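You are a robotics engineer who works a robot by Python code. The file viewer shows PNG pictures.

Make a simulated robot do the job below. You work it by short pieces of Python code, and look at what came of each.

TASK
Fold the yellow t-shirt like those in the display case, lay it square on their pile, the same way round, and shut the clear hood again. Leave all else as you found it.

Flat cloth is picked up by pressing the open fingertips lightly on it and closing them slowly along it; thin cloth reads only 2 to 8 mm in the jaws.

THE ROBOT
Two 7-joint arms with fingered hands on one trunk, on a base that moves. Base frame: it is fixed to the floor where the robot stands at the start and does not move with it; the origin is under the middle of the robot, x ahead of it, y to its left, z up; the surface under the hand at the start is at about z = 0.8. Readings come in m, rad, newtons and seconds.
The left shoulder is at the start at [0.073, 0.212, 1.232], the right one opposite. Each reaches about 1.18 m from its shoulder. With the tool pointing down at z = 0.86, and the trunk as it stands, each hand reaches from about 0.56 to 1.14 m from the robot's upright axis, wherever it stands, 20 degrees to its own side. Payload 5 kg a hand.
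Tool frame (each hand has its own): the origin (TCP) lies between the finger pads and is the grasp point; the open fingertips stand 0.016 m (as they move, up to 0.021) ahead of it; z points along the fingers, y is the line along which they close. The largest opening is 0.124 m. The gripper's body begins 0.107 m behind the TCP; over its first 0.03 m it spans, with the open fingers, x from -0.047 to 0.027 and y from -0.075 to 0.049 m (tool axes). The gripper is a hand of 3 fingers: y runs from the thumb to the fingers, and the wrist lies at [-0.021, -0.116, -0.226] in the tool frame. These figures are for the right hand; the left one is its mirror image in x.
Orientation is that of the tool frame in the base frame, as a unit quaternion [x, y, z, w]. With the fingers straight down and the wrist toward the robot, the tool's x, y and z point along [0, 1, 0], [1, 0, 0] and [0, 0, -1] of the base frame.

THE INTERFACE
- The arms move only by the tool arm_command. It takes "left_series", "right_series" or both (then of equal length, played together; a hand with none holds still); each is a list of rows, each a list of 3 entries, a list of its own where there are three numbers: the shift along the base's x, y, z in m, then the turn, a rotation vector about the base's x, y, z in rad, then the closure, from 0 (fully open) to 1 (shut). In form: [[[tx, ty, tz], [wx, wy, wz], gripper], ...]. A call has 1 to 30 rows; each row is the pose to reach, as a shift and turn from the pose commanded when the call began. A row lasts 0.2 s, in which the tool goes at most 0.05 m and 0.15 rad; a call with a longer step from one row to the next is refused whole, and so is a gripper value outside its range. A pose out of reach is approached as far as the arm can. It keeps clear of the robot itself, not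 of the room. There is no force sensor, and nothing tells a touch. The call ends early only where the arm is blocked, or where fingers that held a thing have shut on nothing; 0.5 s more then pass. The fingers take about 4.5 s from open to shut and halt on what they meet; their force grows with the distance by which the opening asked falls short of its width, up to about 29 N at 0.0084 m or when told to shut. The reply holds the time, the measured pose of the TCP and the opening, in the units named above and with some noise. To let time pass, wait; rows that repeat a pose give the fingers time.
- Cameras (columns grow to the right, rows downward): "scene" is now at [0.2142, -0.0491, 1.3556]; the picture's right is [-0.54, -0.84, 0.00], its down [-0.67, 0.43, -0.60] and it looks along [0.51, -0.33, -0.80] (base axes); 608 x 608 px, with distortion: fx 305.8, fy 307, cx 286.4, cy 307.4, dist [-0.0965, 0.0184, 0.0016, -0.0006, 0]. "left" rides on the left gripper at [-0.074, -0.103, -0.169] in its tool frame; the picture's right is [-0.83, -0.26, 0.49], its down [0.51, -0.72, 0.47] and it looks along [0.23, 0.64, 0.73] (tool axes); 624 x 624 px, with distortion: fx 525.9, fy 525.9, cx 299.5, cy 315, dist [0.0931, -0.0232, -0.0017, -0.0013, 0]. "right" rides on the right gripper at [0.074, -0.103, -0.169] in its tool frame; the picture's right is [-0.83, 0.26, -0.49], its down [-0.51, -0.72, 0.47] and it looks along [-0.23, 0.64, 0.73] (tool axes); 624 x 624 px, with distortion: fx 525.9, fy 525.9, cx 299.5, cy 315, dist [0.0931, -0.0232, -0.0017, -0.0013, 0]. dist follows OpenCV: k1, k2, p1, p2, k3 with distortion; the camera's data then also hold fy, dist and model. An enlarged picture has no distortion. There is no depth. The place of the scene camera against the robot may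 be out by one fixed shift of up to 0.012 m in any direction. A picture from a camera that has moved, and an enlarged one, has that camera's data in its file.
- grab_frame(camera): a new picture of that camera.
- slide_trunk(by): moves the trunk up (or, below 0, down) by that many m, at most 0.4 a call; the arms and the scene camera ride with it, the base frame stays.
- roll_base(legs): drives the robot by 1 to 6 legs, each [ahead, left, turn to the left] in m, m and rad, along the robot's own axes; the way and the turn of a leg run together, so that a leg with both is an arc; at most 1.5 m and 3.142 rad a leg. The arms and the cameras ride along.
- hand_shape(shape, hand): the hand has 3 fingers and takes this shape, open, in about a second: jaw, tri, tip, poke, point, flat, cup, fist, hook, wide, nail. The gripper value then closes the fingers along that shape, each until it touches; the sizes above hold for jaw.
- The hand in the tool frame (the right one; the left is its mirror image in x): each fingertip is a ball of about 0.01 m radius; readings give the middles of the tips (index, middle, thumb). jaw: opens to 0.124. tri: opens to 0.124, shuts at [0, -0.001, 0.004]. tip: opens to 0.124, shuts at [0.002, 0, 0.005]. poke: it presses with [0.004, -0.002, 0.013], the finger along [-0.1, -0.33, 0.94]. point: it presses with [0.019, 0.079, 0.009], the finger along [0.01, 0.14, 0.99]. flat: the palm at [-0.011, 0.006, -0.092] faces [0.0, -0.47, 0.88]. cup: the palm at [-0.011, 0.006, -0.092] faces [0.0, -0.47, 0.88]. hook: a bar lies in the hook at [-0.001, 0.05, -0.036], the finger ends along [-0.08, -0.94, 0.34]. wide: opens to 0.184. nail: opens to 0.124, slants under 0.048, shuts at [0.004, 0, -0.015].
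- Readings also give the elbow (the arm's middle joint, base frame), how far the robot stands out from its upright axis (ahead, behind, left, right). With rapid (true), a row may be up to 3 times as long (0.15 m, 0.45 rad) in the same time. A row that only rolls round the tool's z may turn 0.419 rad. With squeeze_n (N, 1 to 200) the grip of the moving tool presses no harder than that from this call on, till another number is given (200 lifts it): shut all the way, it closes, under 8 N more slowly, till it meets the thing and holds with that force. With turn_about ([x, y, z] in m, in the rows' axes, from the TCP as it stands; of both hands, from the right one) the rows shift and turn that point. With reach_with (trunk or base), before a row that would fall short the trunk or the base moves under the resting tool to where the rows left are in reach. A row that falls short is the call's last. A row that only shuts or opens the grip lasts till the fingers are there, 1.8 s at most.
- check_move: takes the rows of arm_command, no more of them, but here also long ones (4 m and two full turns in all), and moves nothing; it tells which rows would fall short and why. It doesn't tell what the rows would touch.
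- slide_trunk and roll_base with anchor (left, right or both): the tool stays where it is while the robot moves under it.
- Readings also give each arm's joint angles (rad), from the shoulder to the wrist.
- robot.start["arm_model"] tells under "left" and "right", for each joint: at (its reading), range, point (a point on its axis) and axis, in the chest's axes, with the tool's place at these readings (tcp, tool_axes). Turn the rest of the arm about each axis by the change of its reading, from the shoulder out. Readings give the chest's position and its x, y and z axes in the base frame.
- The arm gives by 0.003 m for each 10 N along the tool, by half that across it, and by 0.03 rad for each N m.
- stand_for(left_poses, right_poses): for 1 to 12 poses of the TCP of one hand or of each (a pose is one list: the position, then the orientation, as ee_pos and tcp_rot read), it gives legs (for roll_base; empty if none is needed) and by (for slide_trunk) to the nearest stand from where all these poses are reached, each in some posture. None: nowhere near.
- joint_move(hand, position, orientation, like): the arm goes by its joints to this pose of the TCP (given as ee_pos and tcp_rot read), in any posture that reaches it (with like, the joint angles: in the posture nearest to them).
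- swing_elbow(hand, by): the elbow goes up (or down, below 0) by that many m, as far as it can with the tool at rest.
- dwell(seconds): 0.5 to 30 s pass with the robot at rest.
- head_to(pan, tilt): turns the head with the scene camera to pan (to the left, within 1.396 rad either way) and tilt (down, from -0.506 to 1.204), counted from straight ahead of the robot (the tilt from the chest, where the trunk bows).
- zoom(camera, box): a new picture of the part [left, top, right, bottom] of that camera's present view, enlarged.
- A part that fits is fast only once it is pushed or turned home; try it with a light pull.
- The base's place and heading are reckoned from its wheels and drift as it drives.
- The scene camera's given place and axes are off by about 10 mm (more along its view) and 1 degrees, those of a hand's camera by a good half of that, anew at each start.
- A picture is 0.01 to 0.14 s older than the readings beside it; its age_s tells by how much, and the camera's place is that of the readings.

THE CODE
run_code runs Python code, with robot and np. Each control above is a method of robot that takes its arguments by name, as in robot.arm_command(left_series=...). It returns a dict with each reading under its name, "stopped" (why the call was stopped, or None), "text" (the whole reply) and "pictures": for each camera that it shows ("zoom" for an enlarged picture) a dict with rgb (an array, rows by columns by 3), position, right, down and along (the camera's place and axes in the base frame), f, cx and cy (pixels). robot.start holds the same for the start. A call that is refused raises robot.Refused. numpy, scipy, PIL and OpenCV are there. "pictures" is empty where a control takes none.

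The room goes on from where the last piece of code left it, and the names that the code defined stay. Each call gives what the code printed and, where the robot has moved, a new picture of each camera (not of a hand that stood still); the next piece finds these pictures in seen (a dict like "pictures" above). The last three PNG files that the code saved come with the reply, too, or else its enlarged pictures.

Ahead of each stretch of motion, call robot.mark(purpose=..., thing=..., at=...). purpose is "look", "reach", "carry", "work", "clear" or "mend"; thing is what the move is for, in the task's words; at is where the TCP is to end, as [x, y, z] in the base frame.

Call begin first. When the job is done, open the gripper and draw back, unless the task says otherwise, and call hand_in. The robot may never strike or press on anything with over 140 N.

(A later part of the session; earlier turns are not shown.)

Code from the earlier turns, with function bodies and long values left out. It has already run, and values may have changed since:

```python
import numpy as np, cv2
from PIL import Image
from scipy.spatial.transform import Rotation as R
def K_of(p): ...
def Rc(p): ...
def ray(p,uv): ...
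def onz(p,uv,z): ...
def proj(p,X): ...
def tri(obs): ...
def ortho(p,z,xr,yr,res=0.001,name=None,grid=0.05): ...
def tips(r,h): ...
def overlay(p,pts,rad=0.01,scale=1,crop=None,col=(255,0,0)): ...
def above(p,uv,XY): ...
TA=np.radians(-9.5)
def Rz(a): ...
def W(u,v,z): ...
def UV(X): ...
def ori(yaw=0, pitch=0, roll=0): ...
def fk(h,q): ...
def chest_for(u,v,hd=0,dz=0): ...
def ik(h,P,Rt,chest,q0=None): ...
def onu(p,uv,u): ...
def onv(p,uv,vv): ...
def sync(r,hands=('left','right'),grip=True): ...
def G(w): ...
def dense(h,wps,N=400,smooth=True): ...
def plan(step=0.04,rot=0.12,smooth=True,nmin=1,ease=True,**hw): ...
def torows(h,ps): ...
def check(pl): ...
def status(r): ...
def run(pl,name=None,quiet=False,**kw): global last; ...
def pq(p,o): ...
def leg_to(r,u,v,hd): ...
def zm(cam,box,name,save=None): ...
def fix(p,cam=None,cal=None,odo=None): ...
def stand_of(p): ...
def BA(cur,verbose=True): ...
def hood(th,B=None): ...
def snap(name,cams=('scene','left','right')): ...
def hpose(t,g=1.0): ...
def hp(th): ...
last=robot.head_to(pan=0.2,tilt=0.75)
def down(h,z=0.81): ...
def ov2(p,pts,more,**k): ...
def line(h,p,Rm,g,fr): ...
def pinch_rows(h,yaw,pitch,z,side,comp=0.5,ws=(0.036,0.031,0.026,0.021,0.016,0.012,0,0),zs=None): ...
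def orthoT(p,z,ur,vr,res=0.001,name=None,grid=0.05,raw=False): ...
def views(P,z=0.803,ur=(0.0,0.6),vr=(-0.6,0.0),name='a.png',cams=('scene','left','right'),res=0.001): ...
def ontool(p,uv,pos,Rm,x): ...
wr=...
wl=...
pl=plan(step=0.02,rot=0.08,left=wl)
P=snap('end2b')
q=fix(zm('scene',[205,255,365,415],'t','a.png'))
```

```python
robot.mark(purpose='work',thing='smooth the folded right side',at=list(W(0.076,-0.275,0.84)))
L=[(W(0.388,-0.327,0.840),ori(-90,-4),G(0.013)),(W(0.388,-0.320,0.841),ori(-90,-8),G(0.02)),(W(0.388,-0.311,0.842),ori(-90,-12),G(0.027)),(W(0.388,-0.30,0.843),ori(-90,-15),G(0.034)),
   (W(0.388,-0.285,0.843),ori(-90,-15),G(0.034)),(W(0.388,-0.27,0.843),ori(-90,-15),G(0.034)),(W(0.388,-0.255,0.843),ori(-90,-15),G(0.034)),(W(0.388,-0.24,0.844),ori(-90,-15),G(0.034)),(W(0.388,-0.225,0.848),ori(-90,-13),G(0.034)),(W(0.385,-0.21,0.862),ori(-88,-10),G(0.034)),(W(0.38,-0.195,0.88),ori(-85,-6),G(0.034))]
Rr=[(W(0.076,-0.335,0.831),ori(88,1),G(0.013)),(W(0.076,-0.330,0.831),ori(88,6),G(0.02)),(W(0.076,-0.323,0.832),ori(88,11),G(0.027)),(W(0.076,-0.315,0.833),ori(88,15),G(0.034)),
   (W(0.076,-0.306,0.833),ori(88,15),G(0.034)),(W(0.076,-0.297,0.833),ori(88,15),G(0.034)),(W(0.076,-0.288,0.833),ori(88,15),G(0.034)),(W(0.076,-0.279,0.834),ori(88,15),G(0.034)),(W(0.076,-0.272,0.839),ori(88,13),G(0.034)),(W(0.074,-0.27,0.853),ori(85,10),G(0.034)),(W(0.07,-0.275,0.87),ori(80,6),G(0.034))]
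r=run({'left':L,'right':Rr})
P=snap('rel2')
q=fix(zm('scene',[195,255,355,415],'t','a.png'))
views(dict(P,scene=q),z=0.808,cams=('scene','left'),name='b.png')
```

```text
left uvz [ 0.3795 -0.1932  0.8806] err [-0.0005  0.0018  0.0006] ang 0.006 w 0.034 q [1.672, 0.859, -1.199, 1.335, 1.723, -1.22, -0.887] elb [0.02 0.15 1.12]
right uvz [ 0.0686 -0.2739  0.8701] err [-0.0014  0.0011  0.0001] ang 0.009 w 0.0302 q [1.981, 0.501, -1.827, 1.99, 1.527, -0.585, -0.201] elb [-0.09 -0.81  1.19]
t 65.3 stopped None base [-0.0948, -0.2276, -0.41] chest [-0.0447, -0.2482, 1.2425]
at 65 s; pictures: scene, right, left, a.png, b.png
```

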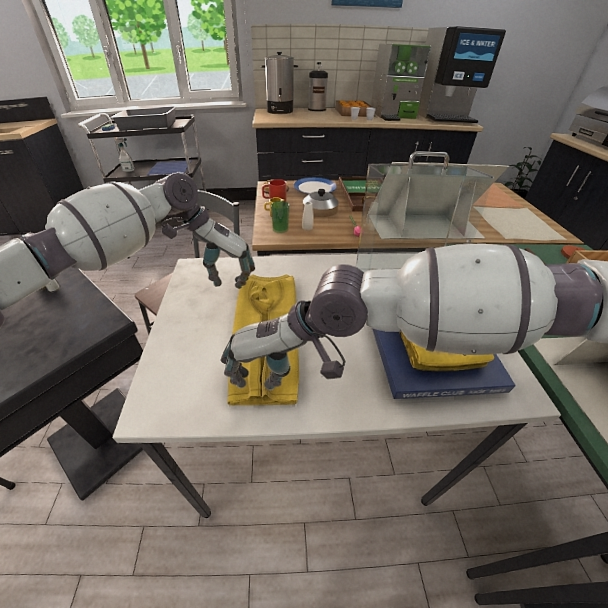

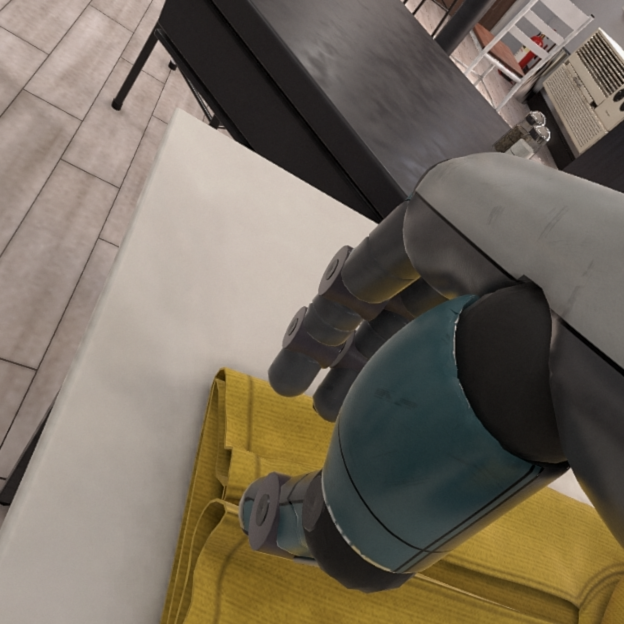

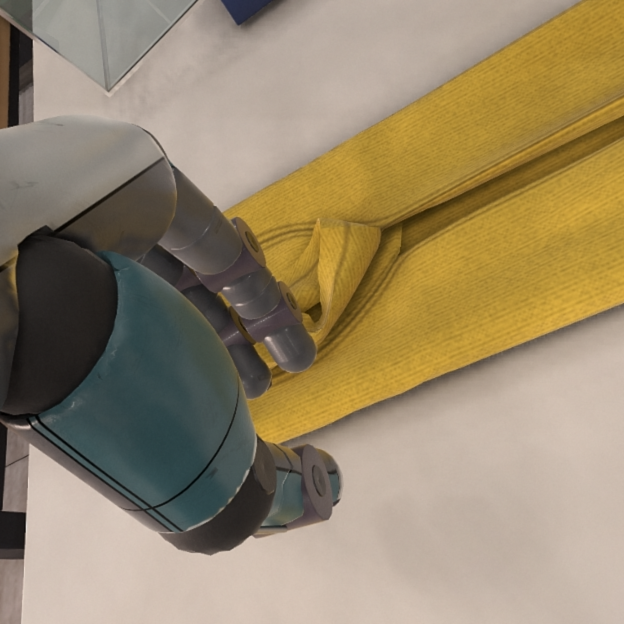

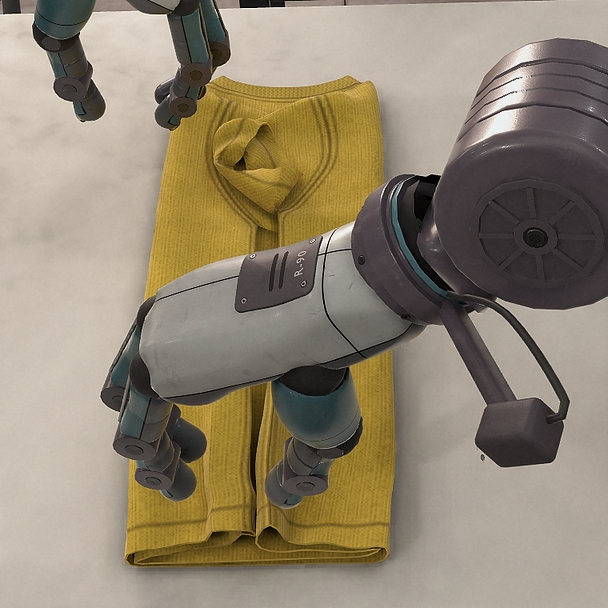

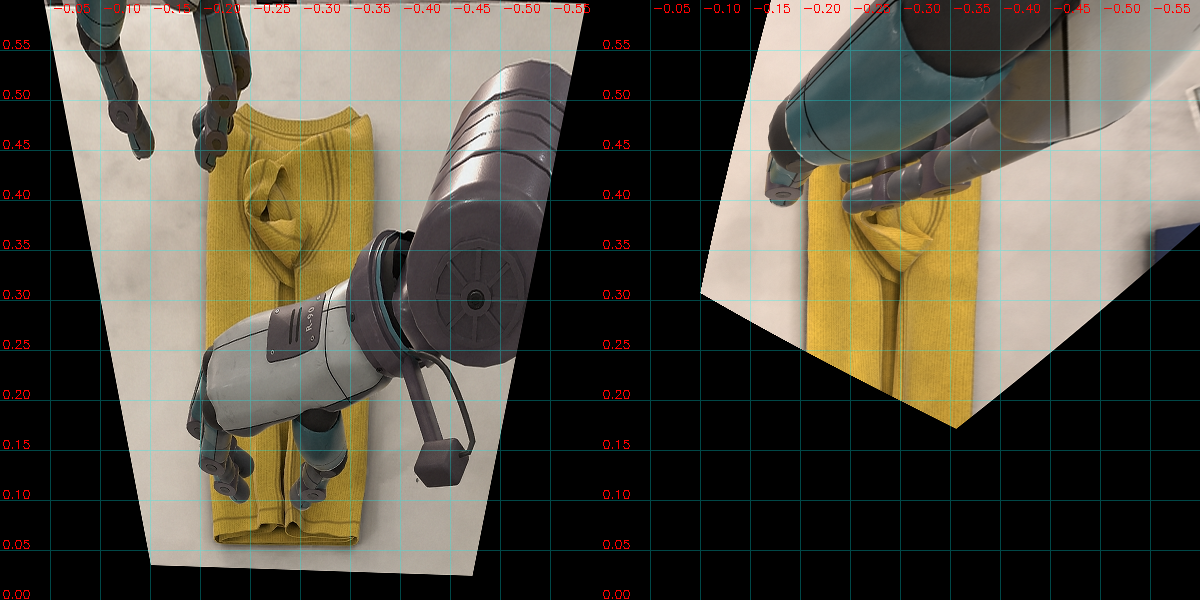

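```python
s1=fix(zm('scene',[235,270,300,335],'sl1','a.png')); s2=fix(zm('left',[240,180,420,360],'sl2','b.png'))
zm('right',[160,350,430,620],'t','c.png');
```

```text
at 65 s; pictures: a.png, b.png, c.png
```

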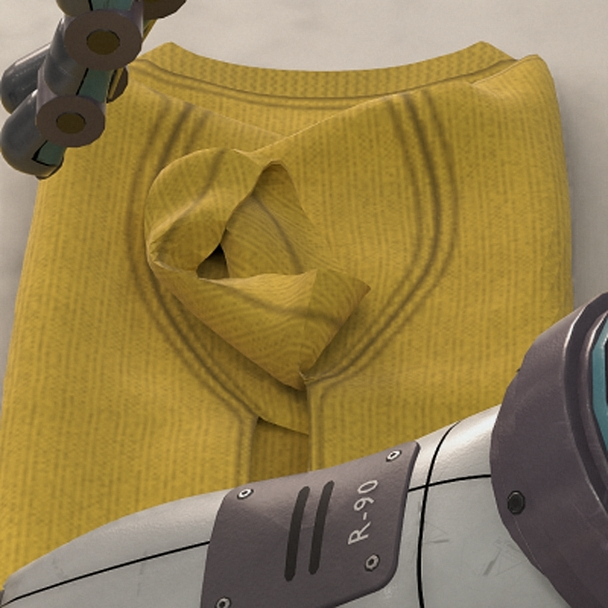

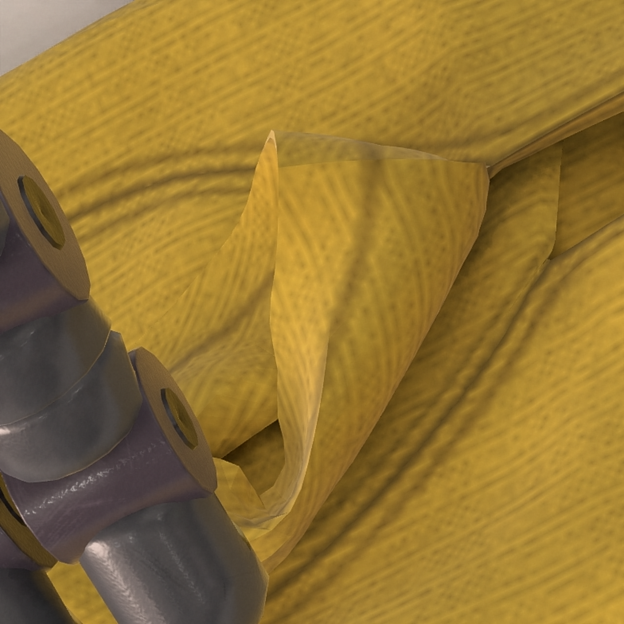

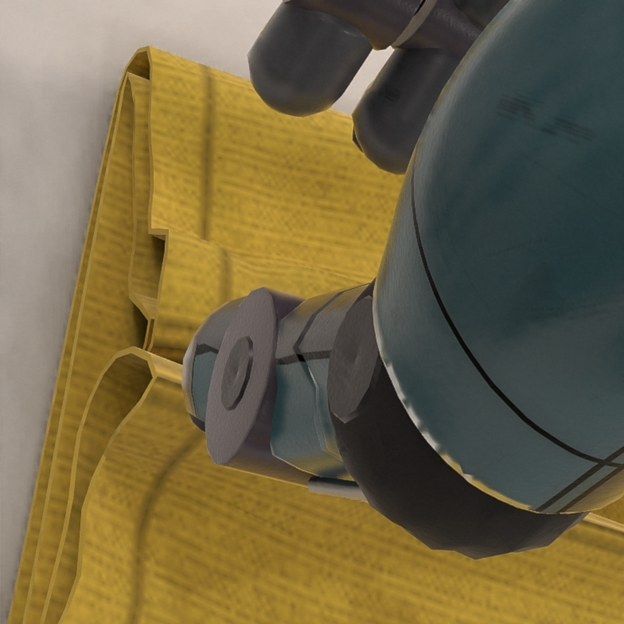

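```python
for n,a,b in [('cuff low corner',(368,287),(272,131)),('armpit R',(303,380),(489,167)),('L cuff low',(308,433),(562,146)),('L armpit',(257,417),(549,259)),('hole',(197,272),(250,500))]:
    X,e=tri([(s1,a),(s2,b)]); print(n,UV(X),np.round(e,4))
for n,uv,zz in [('top corner',(278,163),0.825),('left bulge',(147,215),0.825),('top bulge',(215,150),0.83),('inner edge',(315,265),0.82)]: print(n,UV(onz(s1,uv,zz)))
```

```text
cuff low corner [ 0.3543 -0.313   0.8273] [0.002 0.002]
armpit R [ 0.326  -0.2939  0.8168] [0.0014 0.0014]
L cuff low [ 0.3143 -0.2959  0.8083] [0.0025 0.0025]
L armpit [ 0.3242 -0.2806  0.8047] [0.0019 0.0019]
hole [ 0.3822 -0.2615  0.8102] [0.0024 0.0024]
top corner [ 0.4119 -0.2846  0.825 ]
left bulge [ 0.3889 -0.2459  0.825 ]
top bulge [ 0.4127 -0.2657  0.83  ]
inner edge [ 0.3702 -0.2961  0.82  ]
at 65 s; pictures: none, as the robot has not moved
```

```python
robot.mark(purpose='work',thing='lay the right sleeve flat',at=list(W(0.38,-0.232,0.835)))
wl=[(W(0.381,-0.27,0.885),ori(-55,-2),G(0.036)),(W(0.382,-0.345,0.868),ori(-26,0),G(0.036)),(W(0.382,-0.352,0.840),ori(-22,0),G(0.036))]
wr=[(W(0.075,-0.34,0.89),ori(70,3),G(0.034)),(W(0.085,-0.41,0.90),ori(58,0),G(0.034)),(W(0.09,-0.44,0.905),ori(52,0),G(0.034))]
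pl=plan(step=0.035,rot=0.12,left=wl,right=wr)
for v,z_ in [(-0.347,0.8335),(-0.333,0.833),(-0.317,0.833),(-0.30,0.833),(-0.283,0.833),(-0.266,0.833),(-0.25,0.833),(-0.236,0.8335),(-0.224,0.838),(-0.214,0.853),(-0.21,0.872)]:
    pl['left'].append((W(0.381,v,z_),ori(-22,0),G(0.036))); pl['right'].append(pl['right'][-1])
c=check(pl)
if 'every row is in reach' in c['text']:
    r=run(pl)
    P=snap('stroke')
    q=fix(zm('scene',[195,255,355,415],'t','a.png'))
    views(dict(P,scene=q),z=0.808,cams=('scene','left'),name='b.png')
```

```text
22 rows; every row is in reach
left fingertips at the last pose, as now bent (base frame): [[0.794, -0.308, 0.867], [0.807, -0.288, 0.867], [0.751, -0.272, 0.868]]
right fingertips at the last pose, as now bent (base frame): [[0.465, -0.442, 0.9], [0.48, -0.459, 0.9], [0.429, -0.485, 0.901]]
left uvz [ 0.3807 -0.2091  0.8722] err [-0.0003  0.0009  0.0002] ang 0.002 w 0.0357 q [1.642, 0.969, -1.29, 1.698, 0.948, -1.002, 0.682] elb [-0.01  0.19  1.12]
right uvz [ 0.0896 -0.4394  0.9055] err [-0.0004  0.0006  0.0005] ang 0.003 w 0.0302 q [2.098, 0.789, -1.859, 2.121, 1.285, -0.703, 0.283] elb [-0.19 -0.91  1.24]
t 70.7 stopped None base [-0.0948, -0.2276, -0.41] chest [-0.0447, -0.2482, 1.2416]
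at 71 s; pictures: scene, right, left, a.png, b.png
```

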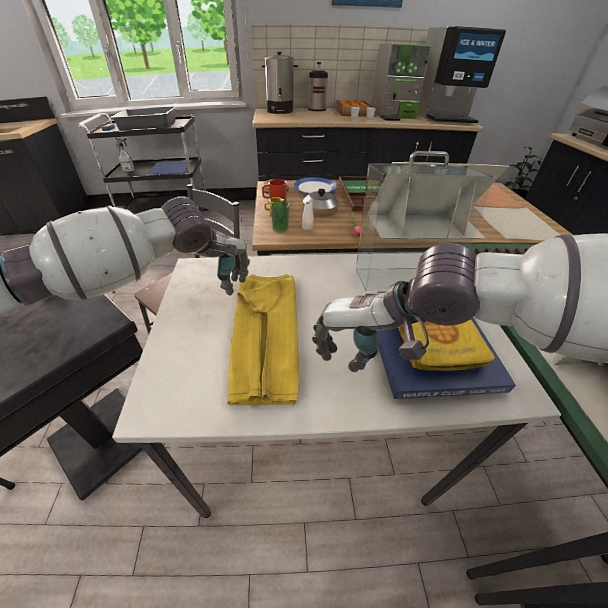

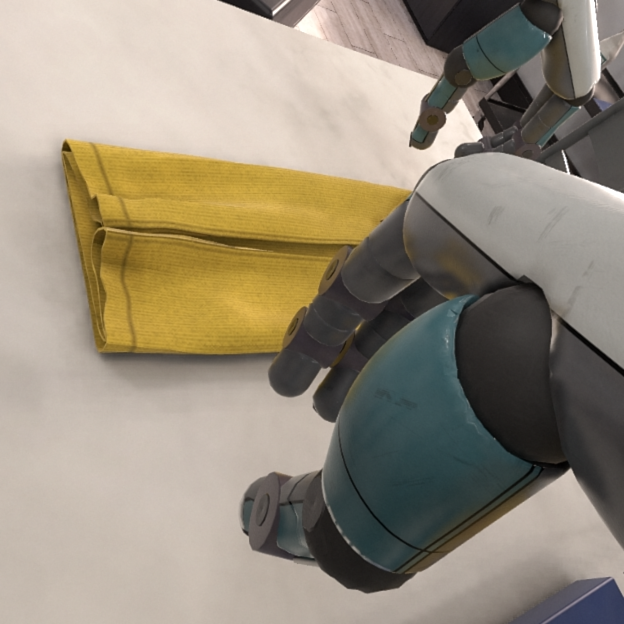

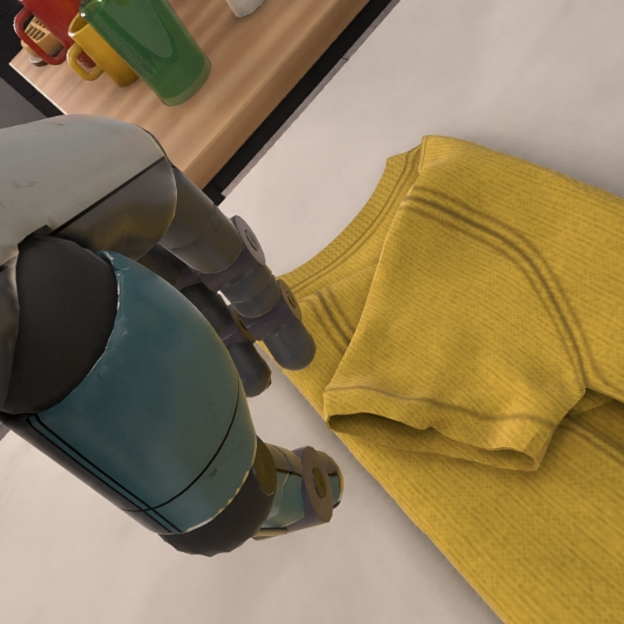

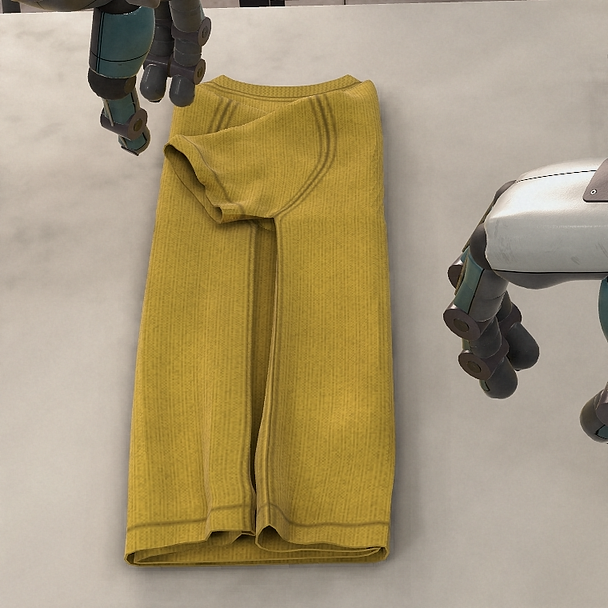

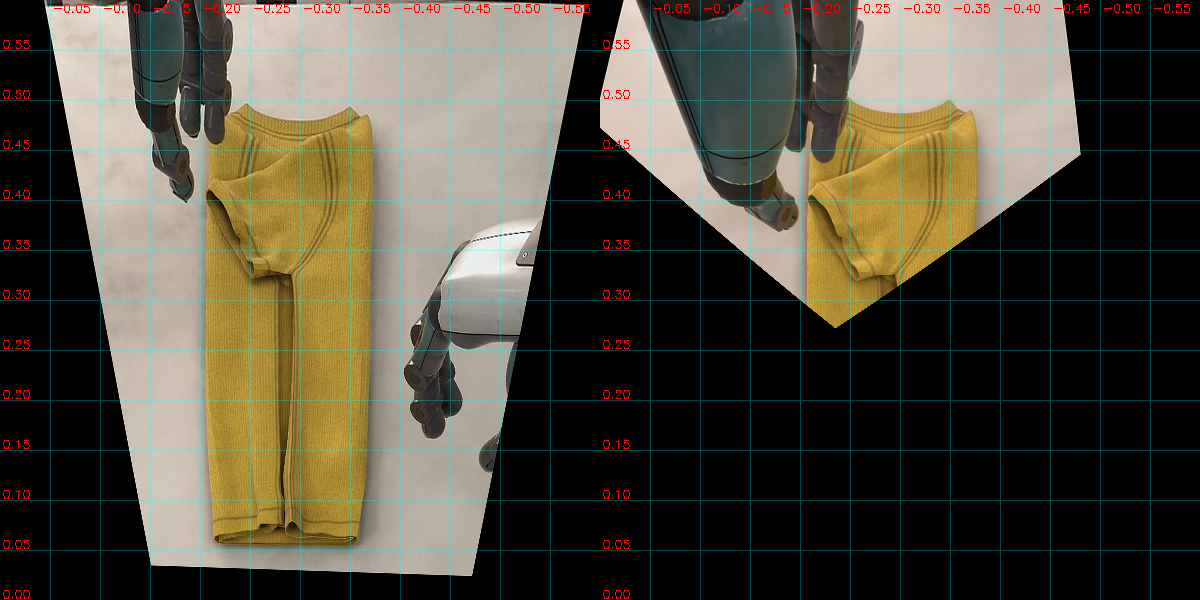

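```python
CH=(np.array(last['chest position']),np.array(last['chest axes']).T)
def ikpath(h,seq,q0):
    q=np.array(q0)
    for p,o in seq:
        q,e,mg,pts=ik(h,W(*p),ori(*o),CH,q)
        print(' ',h,np.round(p,3),o,np.round(q,2),'err %.3f margin %.2f'%(e,mg),'elbow',np.round(pts[3],2))
print('R cw'); c0=np.array([0.19,-0.29])
ikpath('right',[((*(c0+0.13*np.array([np.cos(np.radians(35+a)),np.sin(np.radians(35+a))])),0.82),(200+a,0)) for a in range(-180,1,30)],last['right_joint angles'])
print('L ccw')
ikpath('left',[((*(c0+0.13*np.array([np.cos(np.radians(-35+a)),np.sin(np.radians(-35+a))])),0.82),(-200+a,0)) for a in range(180,-1,-30)],last['left_joint angles'])
# collar fold test
def fold_plan(yaw,vl,vr):
    wl=[(W(0.465,vl,0.87),ori(-yaw,0),G(0.036)),(W(0.465,vl,0.82),ori(-yaw,0),G(0.036)),(W(0.27,vl,1.0),ori(-yaw,0),1),(W(0.09,vl,0.84),ori(-yaw,-8),1),(W(0.04,vl,0.845),ori(-yaw,-18),G(0.034))]
    wr=[(W(0.458,vr,0.87),ori(yaw,0),G(0.036)),(W(0.458,vr,0.82),ori(yaw,0),G(0.036)),(W(0.27,vr,1.0),ori(yaw,0),1),(W(0.09,vr,0.84),ori(yaw,-8),1),(W(0.04,vr,0.845),ori(yaw,-18),G(0.034))]
    return plan(step=0.045,left=wl,right=wr)
for yaw in (15,22,30): print(yaw); check(fold_plan(yaw,-0.231,-0.352))
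```

```text
R cw
  right [ 0.084 -0.365  0.82 ] (20, 0) [ 1.53  0.6  -1.46  2.17  0.58 -1.27  0.99] err 0.000 margin 0.35 elbow [-0.18 -0.84  1.03]
  right [ 0.135 -0.408  0.82 ] (50, 0) [ 1.46  0.65 -1.26  1.95  1.05 -1.03  0.1 ] err 0.000 margin 0.56 elbow [-0.2  -0.85  1.02]
  right [ 0.201 -0.42   0.82 ] (80, 0) [ 1.54  0.52 -1.23  1.59  1.55 -1.14 -0.74] err 0.000 margin 0.87 elbow [-0.15 -0.81  1.03]
  right [ 0.265 -0.396  0.82 ] (110, 0) [ 1.69  0.27 -1.33  1.14  1.83 -1.41 -1.4 ] err 0.000 margin 0.60 elbow [-0.06 -0.71  1.07]
  right [ 0.308 -0.345  0.82 ] (140, 0) [ 1.8  -0.1  -1.45  0.56  1.89 -1.72 -2.03] err 0.000 margin 0.28 elbow [-0.   -0.55  1.12]
  right [ 0.32  -0.279  0.82 ] (170, 0) [ 1.83 -0.4  -1.49  0.18  1.69 -1.9  -2.59] err 0.019 margin 0.00 elbow [-0.01 -0.4   1.14]
  right [ 0.296 -0.215  0.82 ] (200, 0) [ 1.82 -0.4  -1.58  0.45  1.57 -1.96 -2.85] err 0.026 margin 0.00 elbow [-0.01 -0.4   1.13]
L ccw
  left [ 0.084 -0.215  0.82 ] (-20, 0) [ 1.22  1.18 -1.18  2.41  0.48 -1.24  1.19] err 0.000 margin 0.10 elbow [-0.11  0.28  1.08]
  left [ 0.135 -0.172  0.82 ] (-50, 0) [ 1.1   1.28 -0.97  2.2   1.   -0.83  0.31] err 0.000 margin 0.31 elbow [-0.15  0.31  1.11]
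  left [ 0.201 -0.16   0.82 ] (-80, 0) [ 1.15  1.14 -0.85  1.88  1.58 -1.   -0.66] err 0.000 margin 0.63 elbow [-0.11  0.27  1.07]
  left [ 0.265 -0.184  0.82 ] (-110, 0) [ 1.45  0.95 -1.08  1.53  1.84 -1.31 -1.27] err 0.000 margin 0.70 elbow [-0.02  0.19  1.07]
  left [ 0.308 -0.235  0.82 ] (-140, 0) [ 1.71  0.71 -1.37  1.19  1.98 -1.57 -1.77] err 0.000 margin 0.44 elbow [0.06 0.08 1.11]
  left [ 0.32  -0.301  0.82 ] (-170, 0) [ 1.85  0.47 -1.61  0.97  2.   -1.76 -2.22] err 0.000 margin 0.25 elbow [ 0.1  -0.03  1.14]
  left [ 0.296 -0.365  0.82 ] (-200, 0) [ 1.93  0.3  -1.78  0.96  1.95 -1.85 -2.58] err 0.000 margin 0.16 elbow [ 0.11 -0.11  1.16]
15
27 rows; every row is in reach
left fingertips at the last pose, as now bent (base frame): [[0.454, -0.269, 0.832], [0.465, -0.247, 0.832], [0.409, -0.239, 0.85]]
right fingertips at the last pose, as now bent (base frame): [[0.439, -0.361, 0.832], [0.441, -0.384, 0.832], [0.388, -0.374, 0.85]]
22
27 rows; every row is in reach
left fingertips at the last pose, as now bent (base frame): [[0.452, -0.271, 0.832], [0.465, -0.251, 0.832], [0.411, -0.236, 0.85]]
right fingertips at the last pose, as now bent (base frame): [[0.437, -0.358, 0.832], [0.442, -0.38, 0.832], [0.388, -0.377, 0.85]]
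30
27 rows; every row is in reach
left fingertips at the last pose, as now bent (base frame): [[0.449, -0.273, 0.832], [0.465, -0.255, 0.832], [0.413, -0.233, 0.85]]
right fingertips at the last pose, as now bent (base frame): [[0.435, -0.355, 0.832], [0.443, -0.377, 0.832], [0.389, -0.381, 0.85]]
at 71 s; pictures: scene
```

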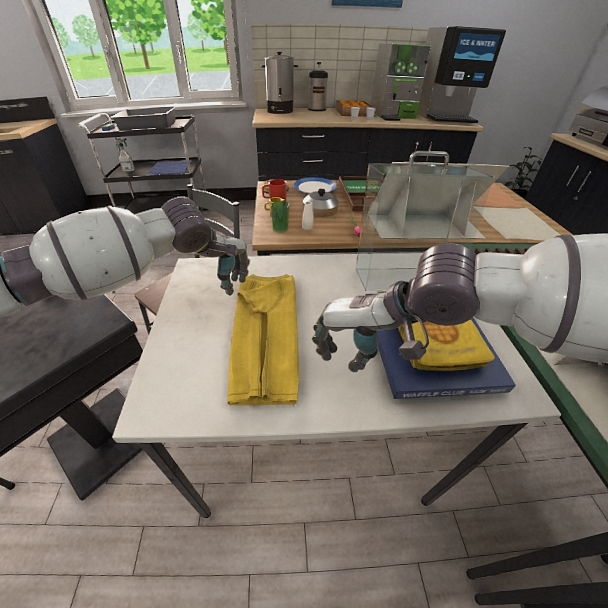

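```python
def ori2(yaw,tilt=0,pitch=0):
    ax=Rz(TA)@np.array([0,1.,0]); return R.from_rotvec(-ax*np.radians(tilt)).as_matrix()@ori(yaw,pitch)
print(ori2(0,20)@np.array([0,0,1.])@Rz(TA))
robot.mark(purpose='reach',thing='shoulders of the yellow t-shirt',at=list(W(0.455,-0.29,0.818)))
wl=[(W(0.41,-0.213,0.875),ori(-22),G(0.034)),(W(0.44,-0.222,0.868),ori(-23),G(0.033)),(W(0.455,-0.232,0.848),ori(-23),G(0.033))]
wr=[(W(0.25,-0.41,0.905),ori(38),G(0.033)),(W(0.41,-0.365,0.878),ori(26),G(0.033)),(W(0.453,-0.350,0.845),ori(23),G(0.033))]
pl=plan(step=0.04,left=wl,right=wr); c=check(pl)
r=run(pl)
P=snap('hov4')
Image.fromarray(np.hstack([ov2(P['left'],[],down('left',0.808)),ov2(P['right'],[],down('right',0.806))])).save('a.png')
q=fix(zm('scene',[200,190,330,320],'t','b.png'))
print(UV(tips(r,'left')),UV(tips(r,'right')))
```

```text
[ 0.342   0.     -0.9397]
11 rows; every row is in reach
left fingertips at the last pose, as now bent (base frame): [[0.863, -0.342, 0.843], [0.877, -0.323, 0.843], [0.82, -0.305, 0.844]]
right fingertips at the last pose, as now bent (base frame): [[0.847, -0.423, 0.84], [0.853, -0.445, 0.84], [0.796, -0.444, 0.841]]
left uvz [ 0.455  -0.2311  0.848 ] err [-0.      0.0009  0.    ] ang 0.005 w 0.0345 q [1.667, 0.822, -1.304, 1.426, 1.012, -0.932, 0.529] elb [0.03 0.13 1.11]
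right uvz [ 0.453  -0.3493  0.8462] err [-0.      0.0007  0.0012] ang 0.004 w 0.0315 q [1.951, 0.099, -1.78, 0.983, 1.381, -0.717, 0.37] elb [-0.01 -0.64  1.18]
t 73.4 stopped None base [-0.0948, -0.2276, -0.41] chest [-0.0449, -0.2484, 1.2422]
[[ 0.4768 -0.2484  0.8425]
 [ 0.4858 -0.2279  0.8434]
 [ 0.4293 -0.2203  0.8447]] [[ 0.474  -0.3317  0.8412]
 [ 0.4822 -0.3532  0.841 ]
 [ 0.4267 -0.3607  0.8419]]
at 73 s; pictures: scene, right, left, a.png, b.png
```

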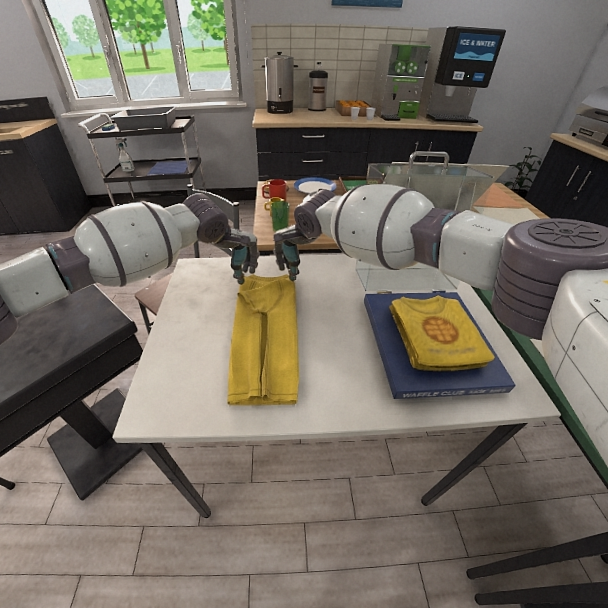

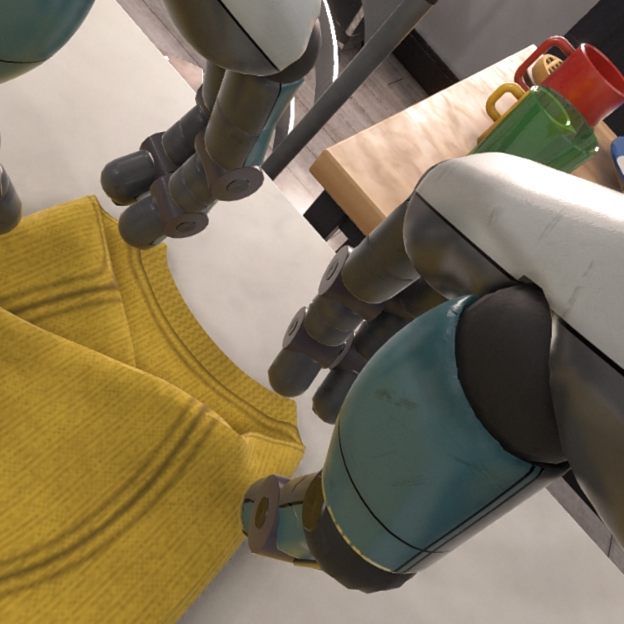

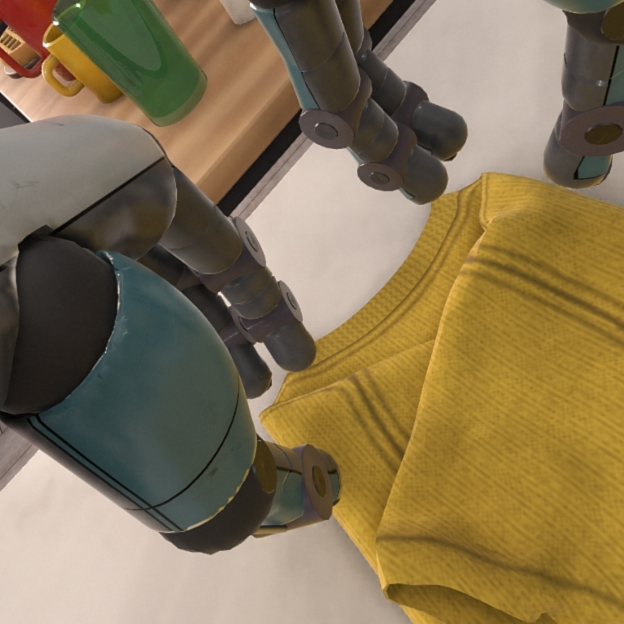

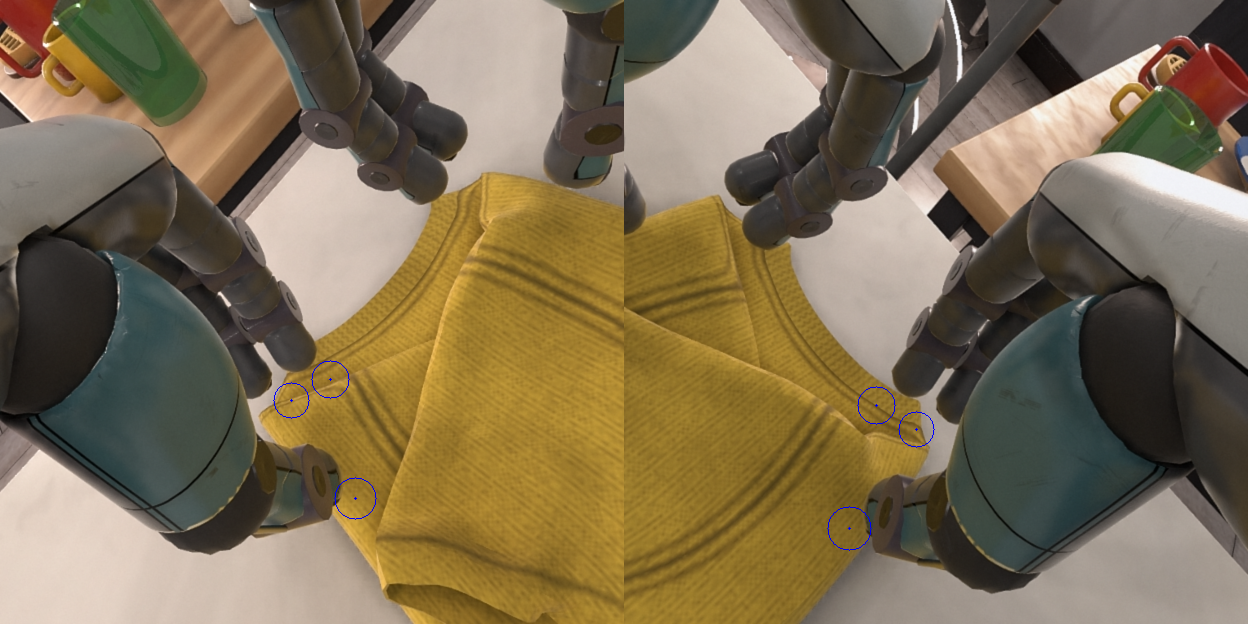

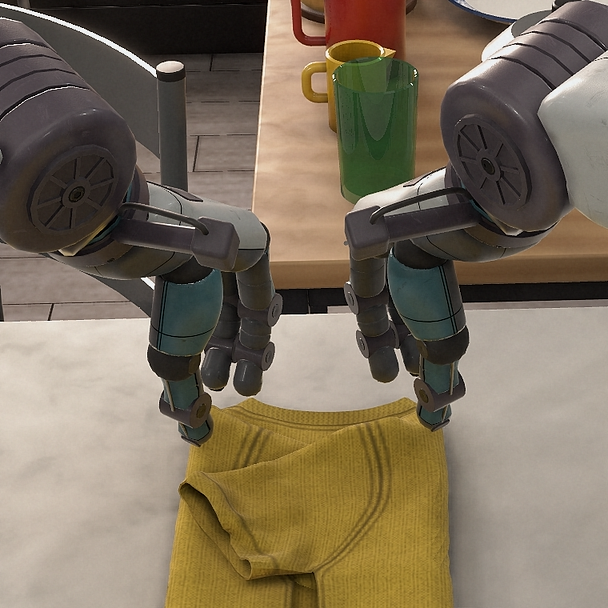

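```python
fr=[0.4,0.75,0.92,1.0]
r=run({'left':line('left',W(0.453,-0.233,0.8185),ori(-23,-1),G(0.034),fr),'right':line('right',W(0.450,-0.350,0.8150),ori(23,-1),G(0.033),fr)})
print(r['left_fingertips'],r['right_fingertips'])
P=snap('dn4')
```

```text
left uvz [ 0.453  -0.233   0.8214] err [-0.     -0.      0.0029] ang 0.002 w 0.0348 q [1.639, 0.803, -1.307, 1.4, 0.997, -0.916, 0.525] elb [0.03 0.13 1.1 ]
right uvz [ 0.4486 -0.3495  0.8157] err [-0.0014  0.0005  0.0007] ang 0.004 w 0.0318 q [1.909, 0.086, -1.777, 0.949, 1.372, -0.71, 0.351] elb [-0.01 -0.64  1.16]
t 74.7 stopped None base [-0.0948, -0.2276, -0.41] chest [-0.0453, -0.2485, 1.2422]
[[-0.0076, 0.0264, 0.005], [0.0164, 0.0254, 0.0049], [0.0, -0.0284, 0.0027]] [[0.0081, 0.0263, 0.0049], [-0.0149, 0.0255, 0.0052], [-0.0002, -0.0286, 0.0044]]
at 75 s; pictures: scene, right, left
```

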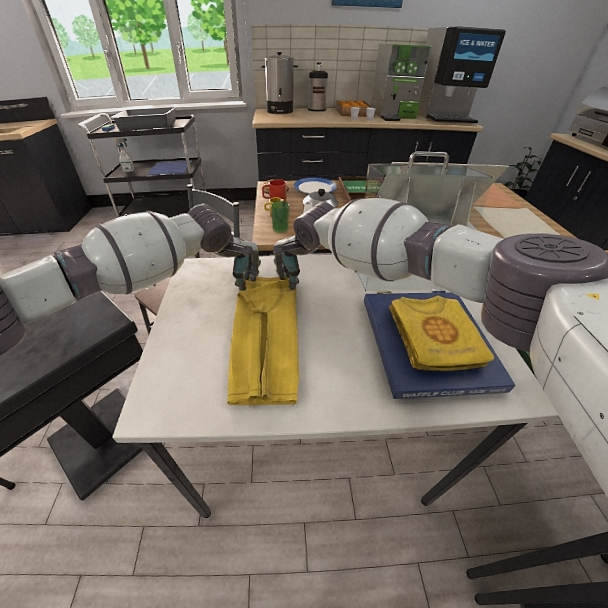

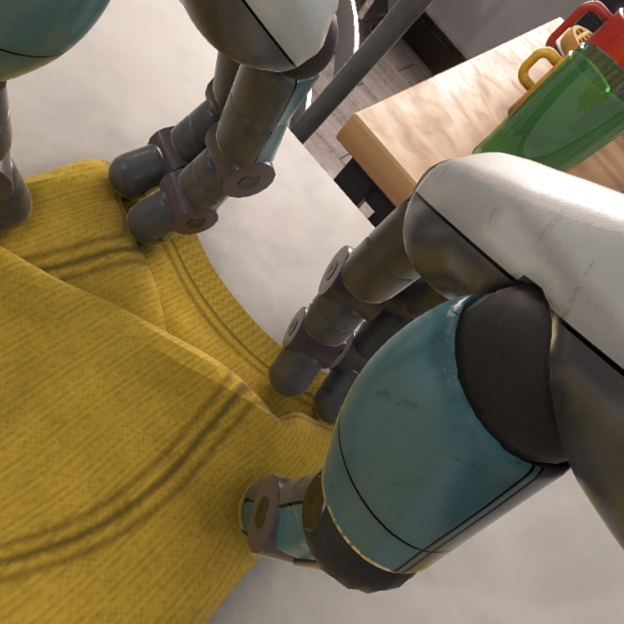

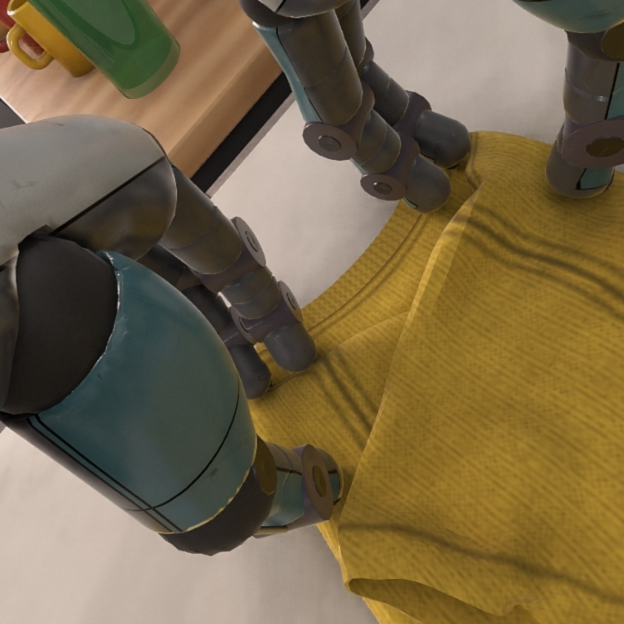

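```python
robot.mark(purpose='work',thing='fold the t-shirt in half',at=list(W(0.135,-0.29,0.835)))
r=run({'left':pinch_rows('left',-23,-1,0.8175,-1,comp=0.3,ws=(0.034,0.029,0.024,0.019,0.013,0,0)),
       'right':pinch_rows('right',23,-1,0.8128,-1,comp=0.3,ws=(0.033,0.029,0.024,0.019,0.013,0,0))},squeeze_n=28)
print(r['left_fingertips'],r['right_fingertips'])
P=snap('cl4')
q=fix(zm('scene',[195,255,355,415],'t'))
views(dict(P,scene=q),z=0.806,cams=('scene',),name='b.png')
zm('left',[400,60,624,284],'t','a.png');zm('right',[0,80,224,304],'t','c.png');
```

```text
left uvz [ 0.4485 -0.2307  0.8203] err [0.0002 0.0003 0.0028] ang 0.004 w 0.0065 q [1.632, 0.813, -1.304, 1.415, 0.991, -0.913, 0.534] elb [0.03 0.13 1.1 ]
right uvz [ 0.4452 -0.3509  0.813 ] err [-0.0002  0.001   0.0002] ang 0.004 w 0.0043 q [1.908, 0.094, -1.778, 0.965, 1.36, -0.707, 0.363] elb [-0.01 -0.64  1.16]
t 77.9 stopped None base [-0.0948, -0.2276, -0.41] chest [-0.0455, -0.248, 1.2423]
[[-0.0075, 0.0142, 0.0057], [0.0169, 0.0105, 0.0038], [-0.0006, -0.0071, 0.0009]] [[0.0084, 0.011, 0.0042], [-0.0143, 0.0088, 0.0028], [-0.0008, -0.0044, 0.0015]]
at 78 s; pictures: scene, right, left, b.png, a.png, c.png
```

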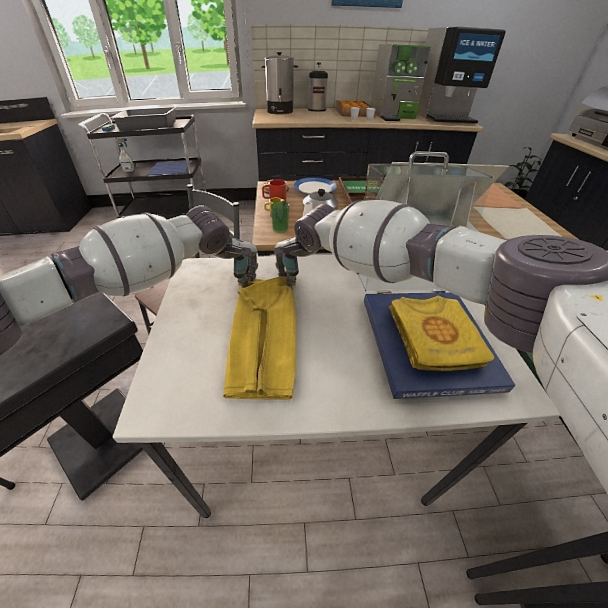

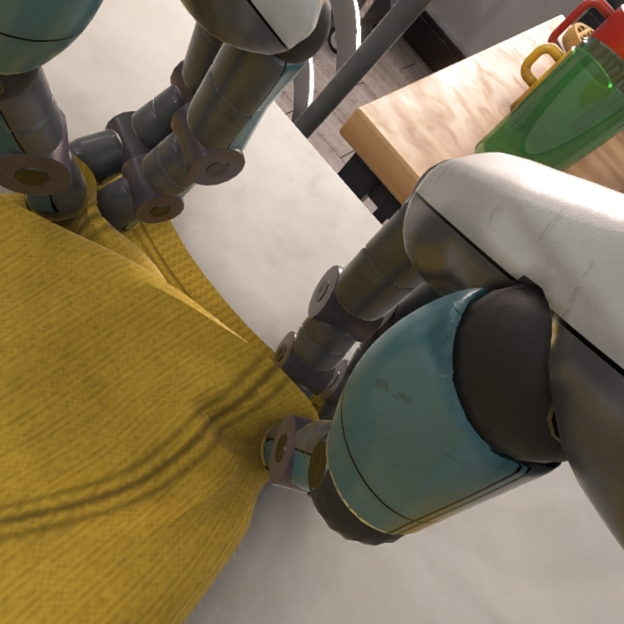

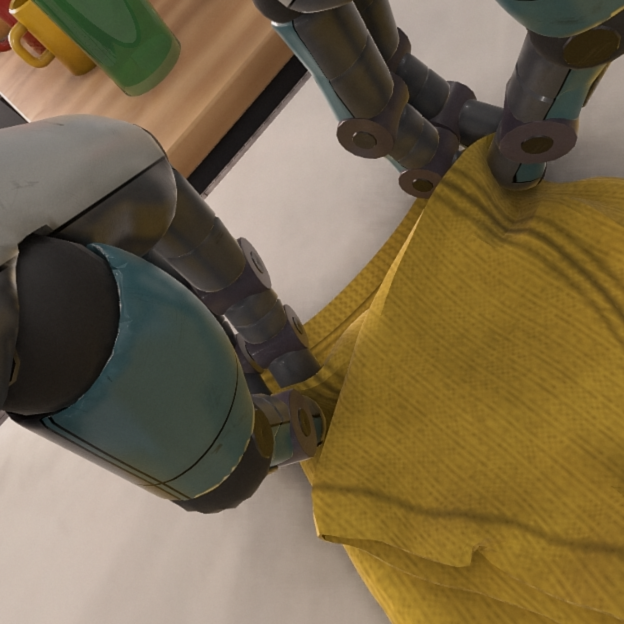

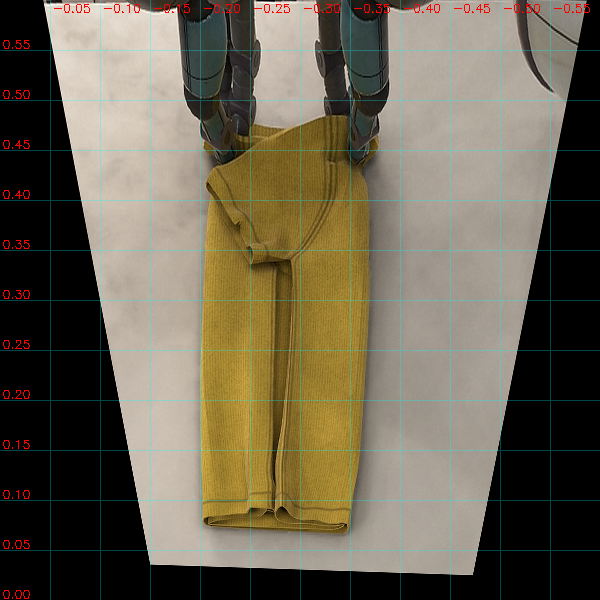

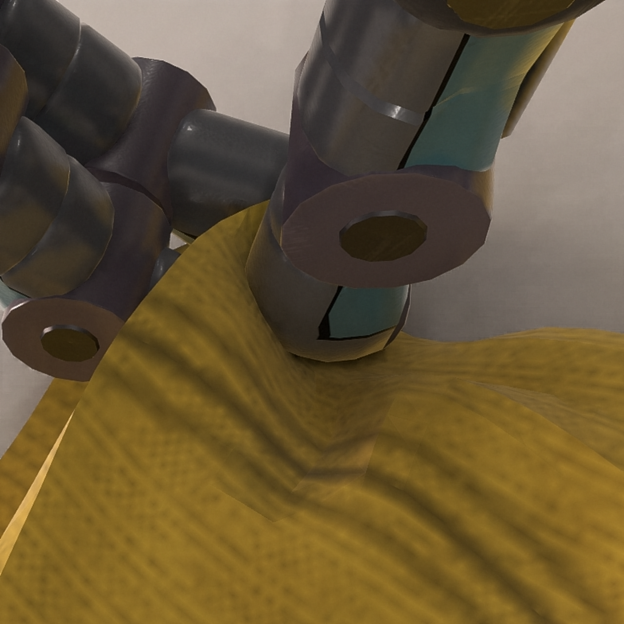

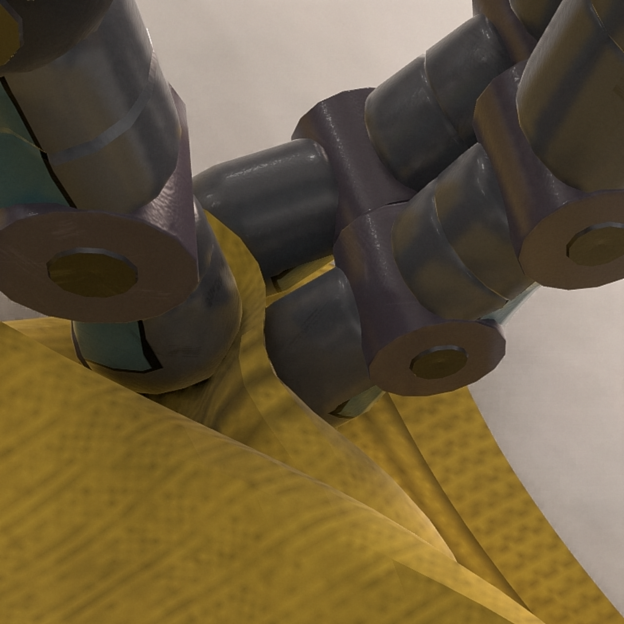

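```python
def both(seq,yaw=23):
    # seq: u, v-centre, z(right), tilt, grip, half spacing
    wl=[(W(u,v+s,z+0.004),ori2(-yaw,t),g) for u,v,z,t,g,s in seq]; wr=[(W(u-0.002,v-s,z),ori2(yaw,t),g) for u,v,z,t,g,s in seq]
    return wl,wr
wl,wr=both([(0.438,-0.291,0.84,1,1,0.0605),(0.38,-0.288,0.905,4,1,0.061),(0.29,-0.284,0.965,5,1,0.061)])
pl=plan(step=0.028,left=wl,right=wr)
r=run(pl)
P=snap('apex4')
zm('scene',[185,250,355,420],'t','a.png');
```

```text
left uvz [ 0.2899 -0.222   0.9691] err [-0.0001  0.001   0.0001] ang 0.005 w 0.0065 q [1.7, 1.091, -1.25, 2.042, 0.876, -1.154, 0.855] elb [-0.04  0.23  1.16]
right uvz [ 0.2881 -0.3448  0.9643] err [ 0.0001  0.0002 -0.0007] ang 0.002 w 0.0035 q [2.145, 0.4, -1.796, 1.737, 1.021, -0.876, 0.944] elb [-0.07 -0.77  1.27]
t 80.4 stopped None base [-0.0948, -0.2276, -0.41] chest [-0.0449, -0.248, 1.2422]
at 81 s; pictures: scene, right, left, a.png
```

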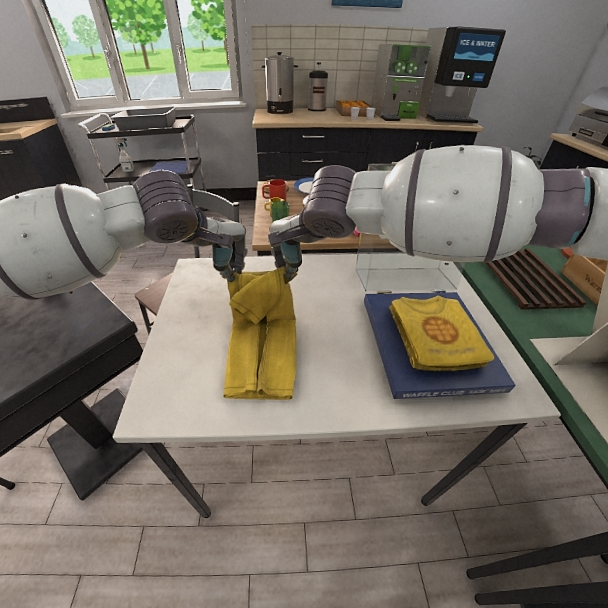

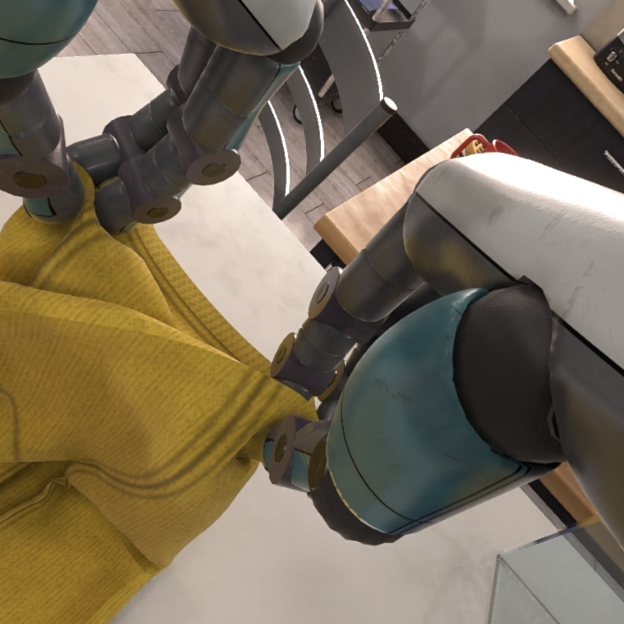

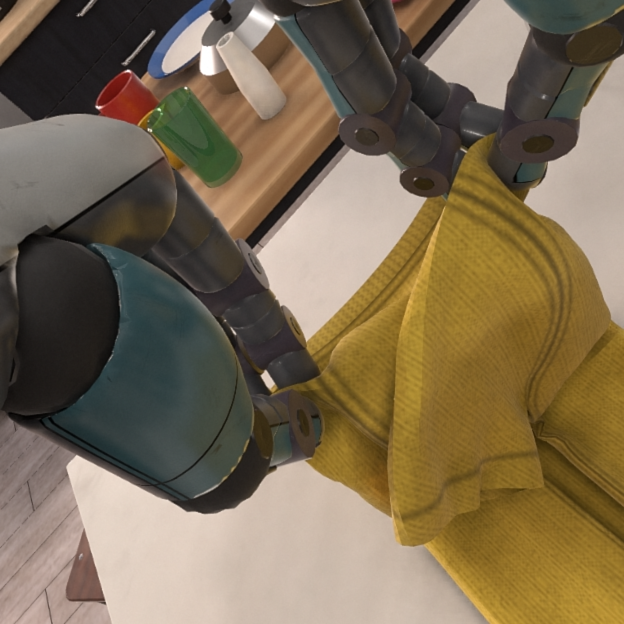

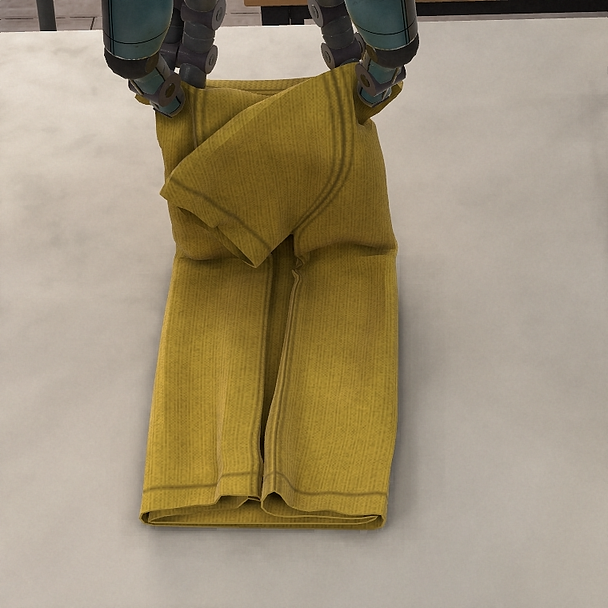

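```python
wl,wr=both([(0.225,-0.281,0.935,4,1,0.061),(0.17,-0.278,0.882,2,1,0.061),(0.14,-0.277,0.842,0,1,0.061)])
pl=plan(step=0.025,left=wl,right=wr)
r=run(pl)
P=snap('end4')
q=fix(zm('scene',[190,290,330,430],'t','a.png'))
views(dict(P,scene=q),z=0.812,cams=('scene','left','right'),name='b.png',ur=(0,0.4),vr=(-0.48,-0.08))
```

```text
left uvz [ 0.1393 -0.215   0.8466] err [-0.0007  0.001   0.0006] ang 0.004 w 0.0063 q [1.48, 1.192, -1.346, 2.306, 0.642, -1.134, 1.103] elb [-0.09  0.27  1.13]
right uvz [ 0.1383 -0.3369  0.8415] err [ 0.0003  0.0011 -0.0005] ang 0.005 w 0.0035 q [1.995, 0.478, -1.883, 2.03, 0.742, -0.981, 1.222] elb [-0.09 -0.81  1.2 ]
t 83.2 stopped None base [-0.0948, -0.2276, -0.41] chest [-0.0448, -0.248, 1.2418]
at 83 s; pictures: scene, right, left, a.png, b.png
```

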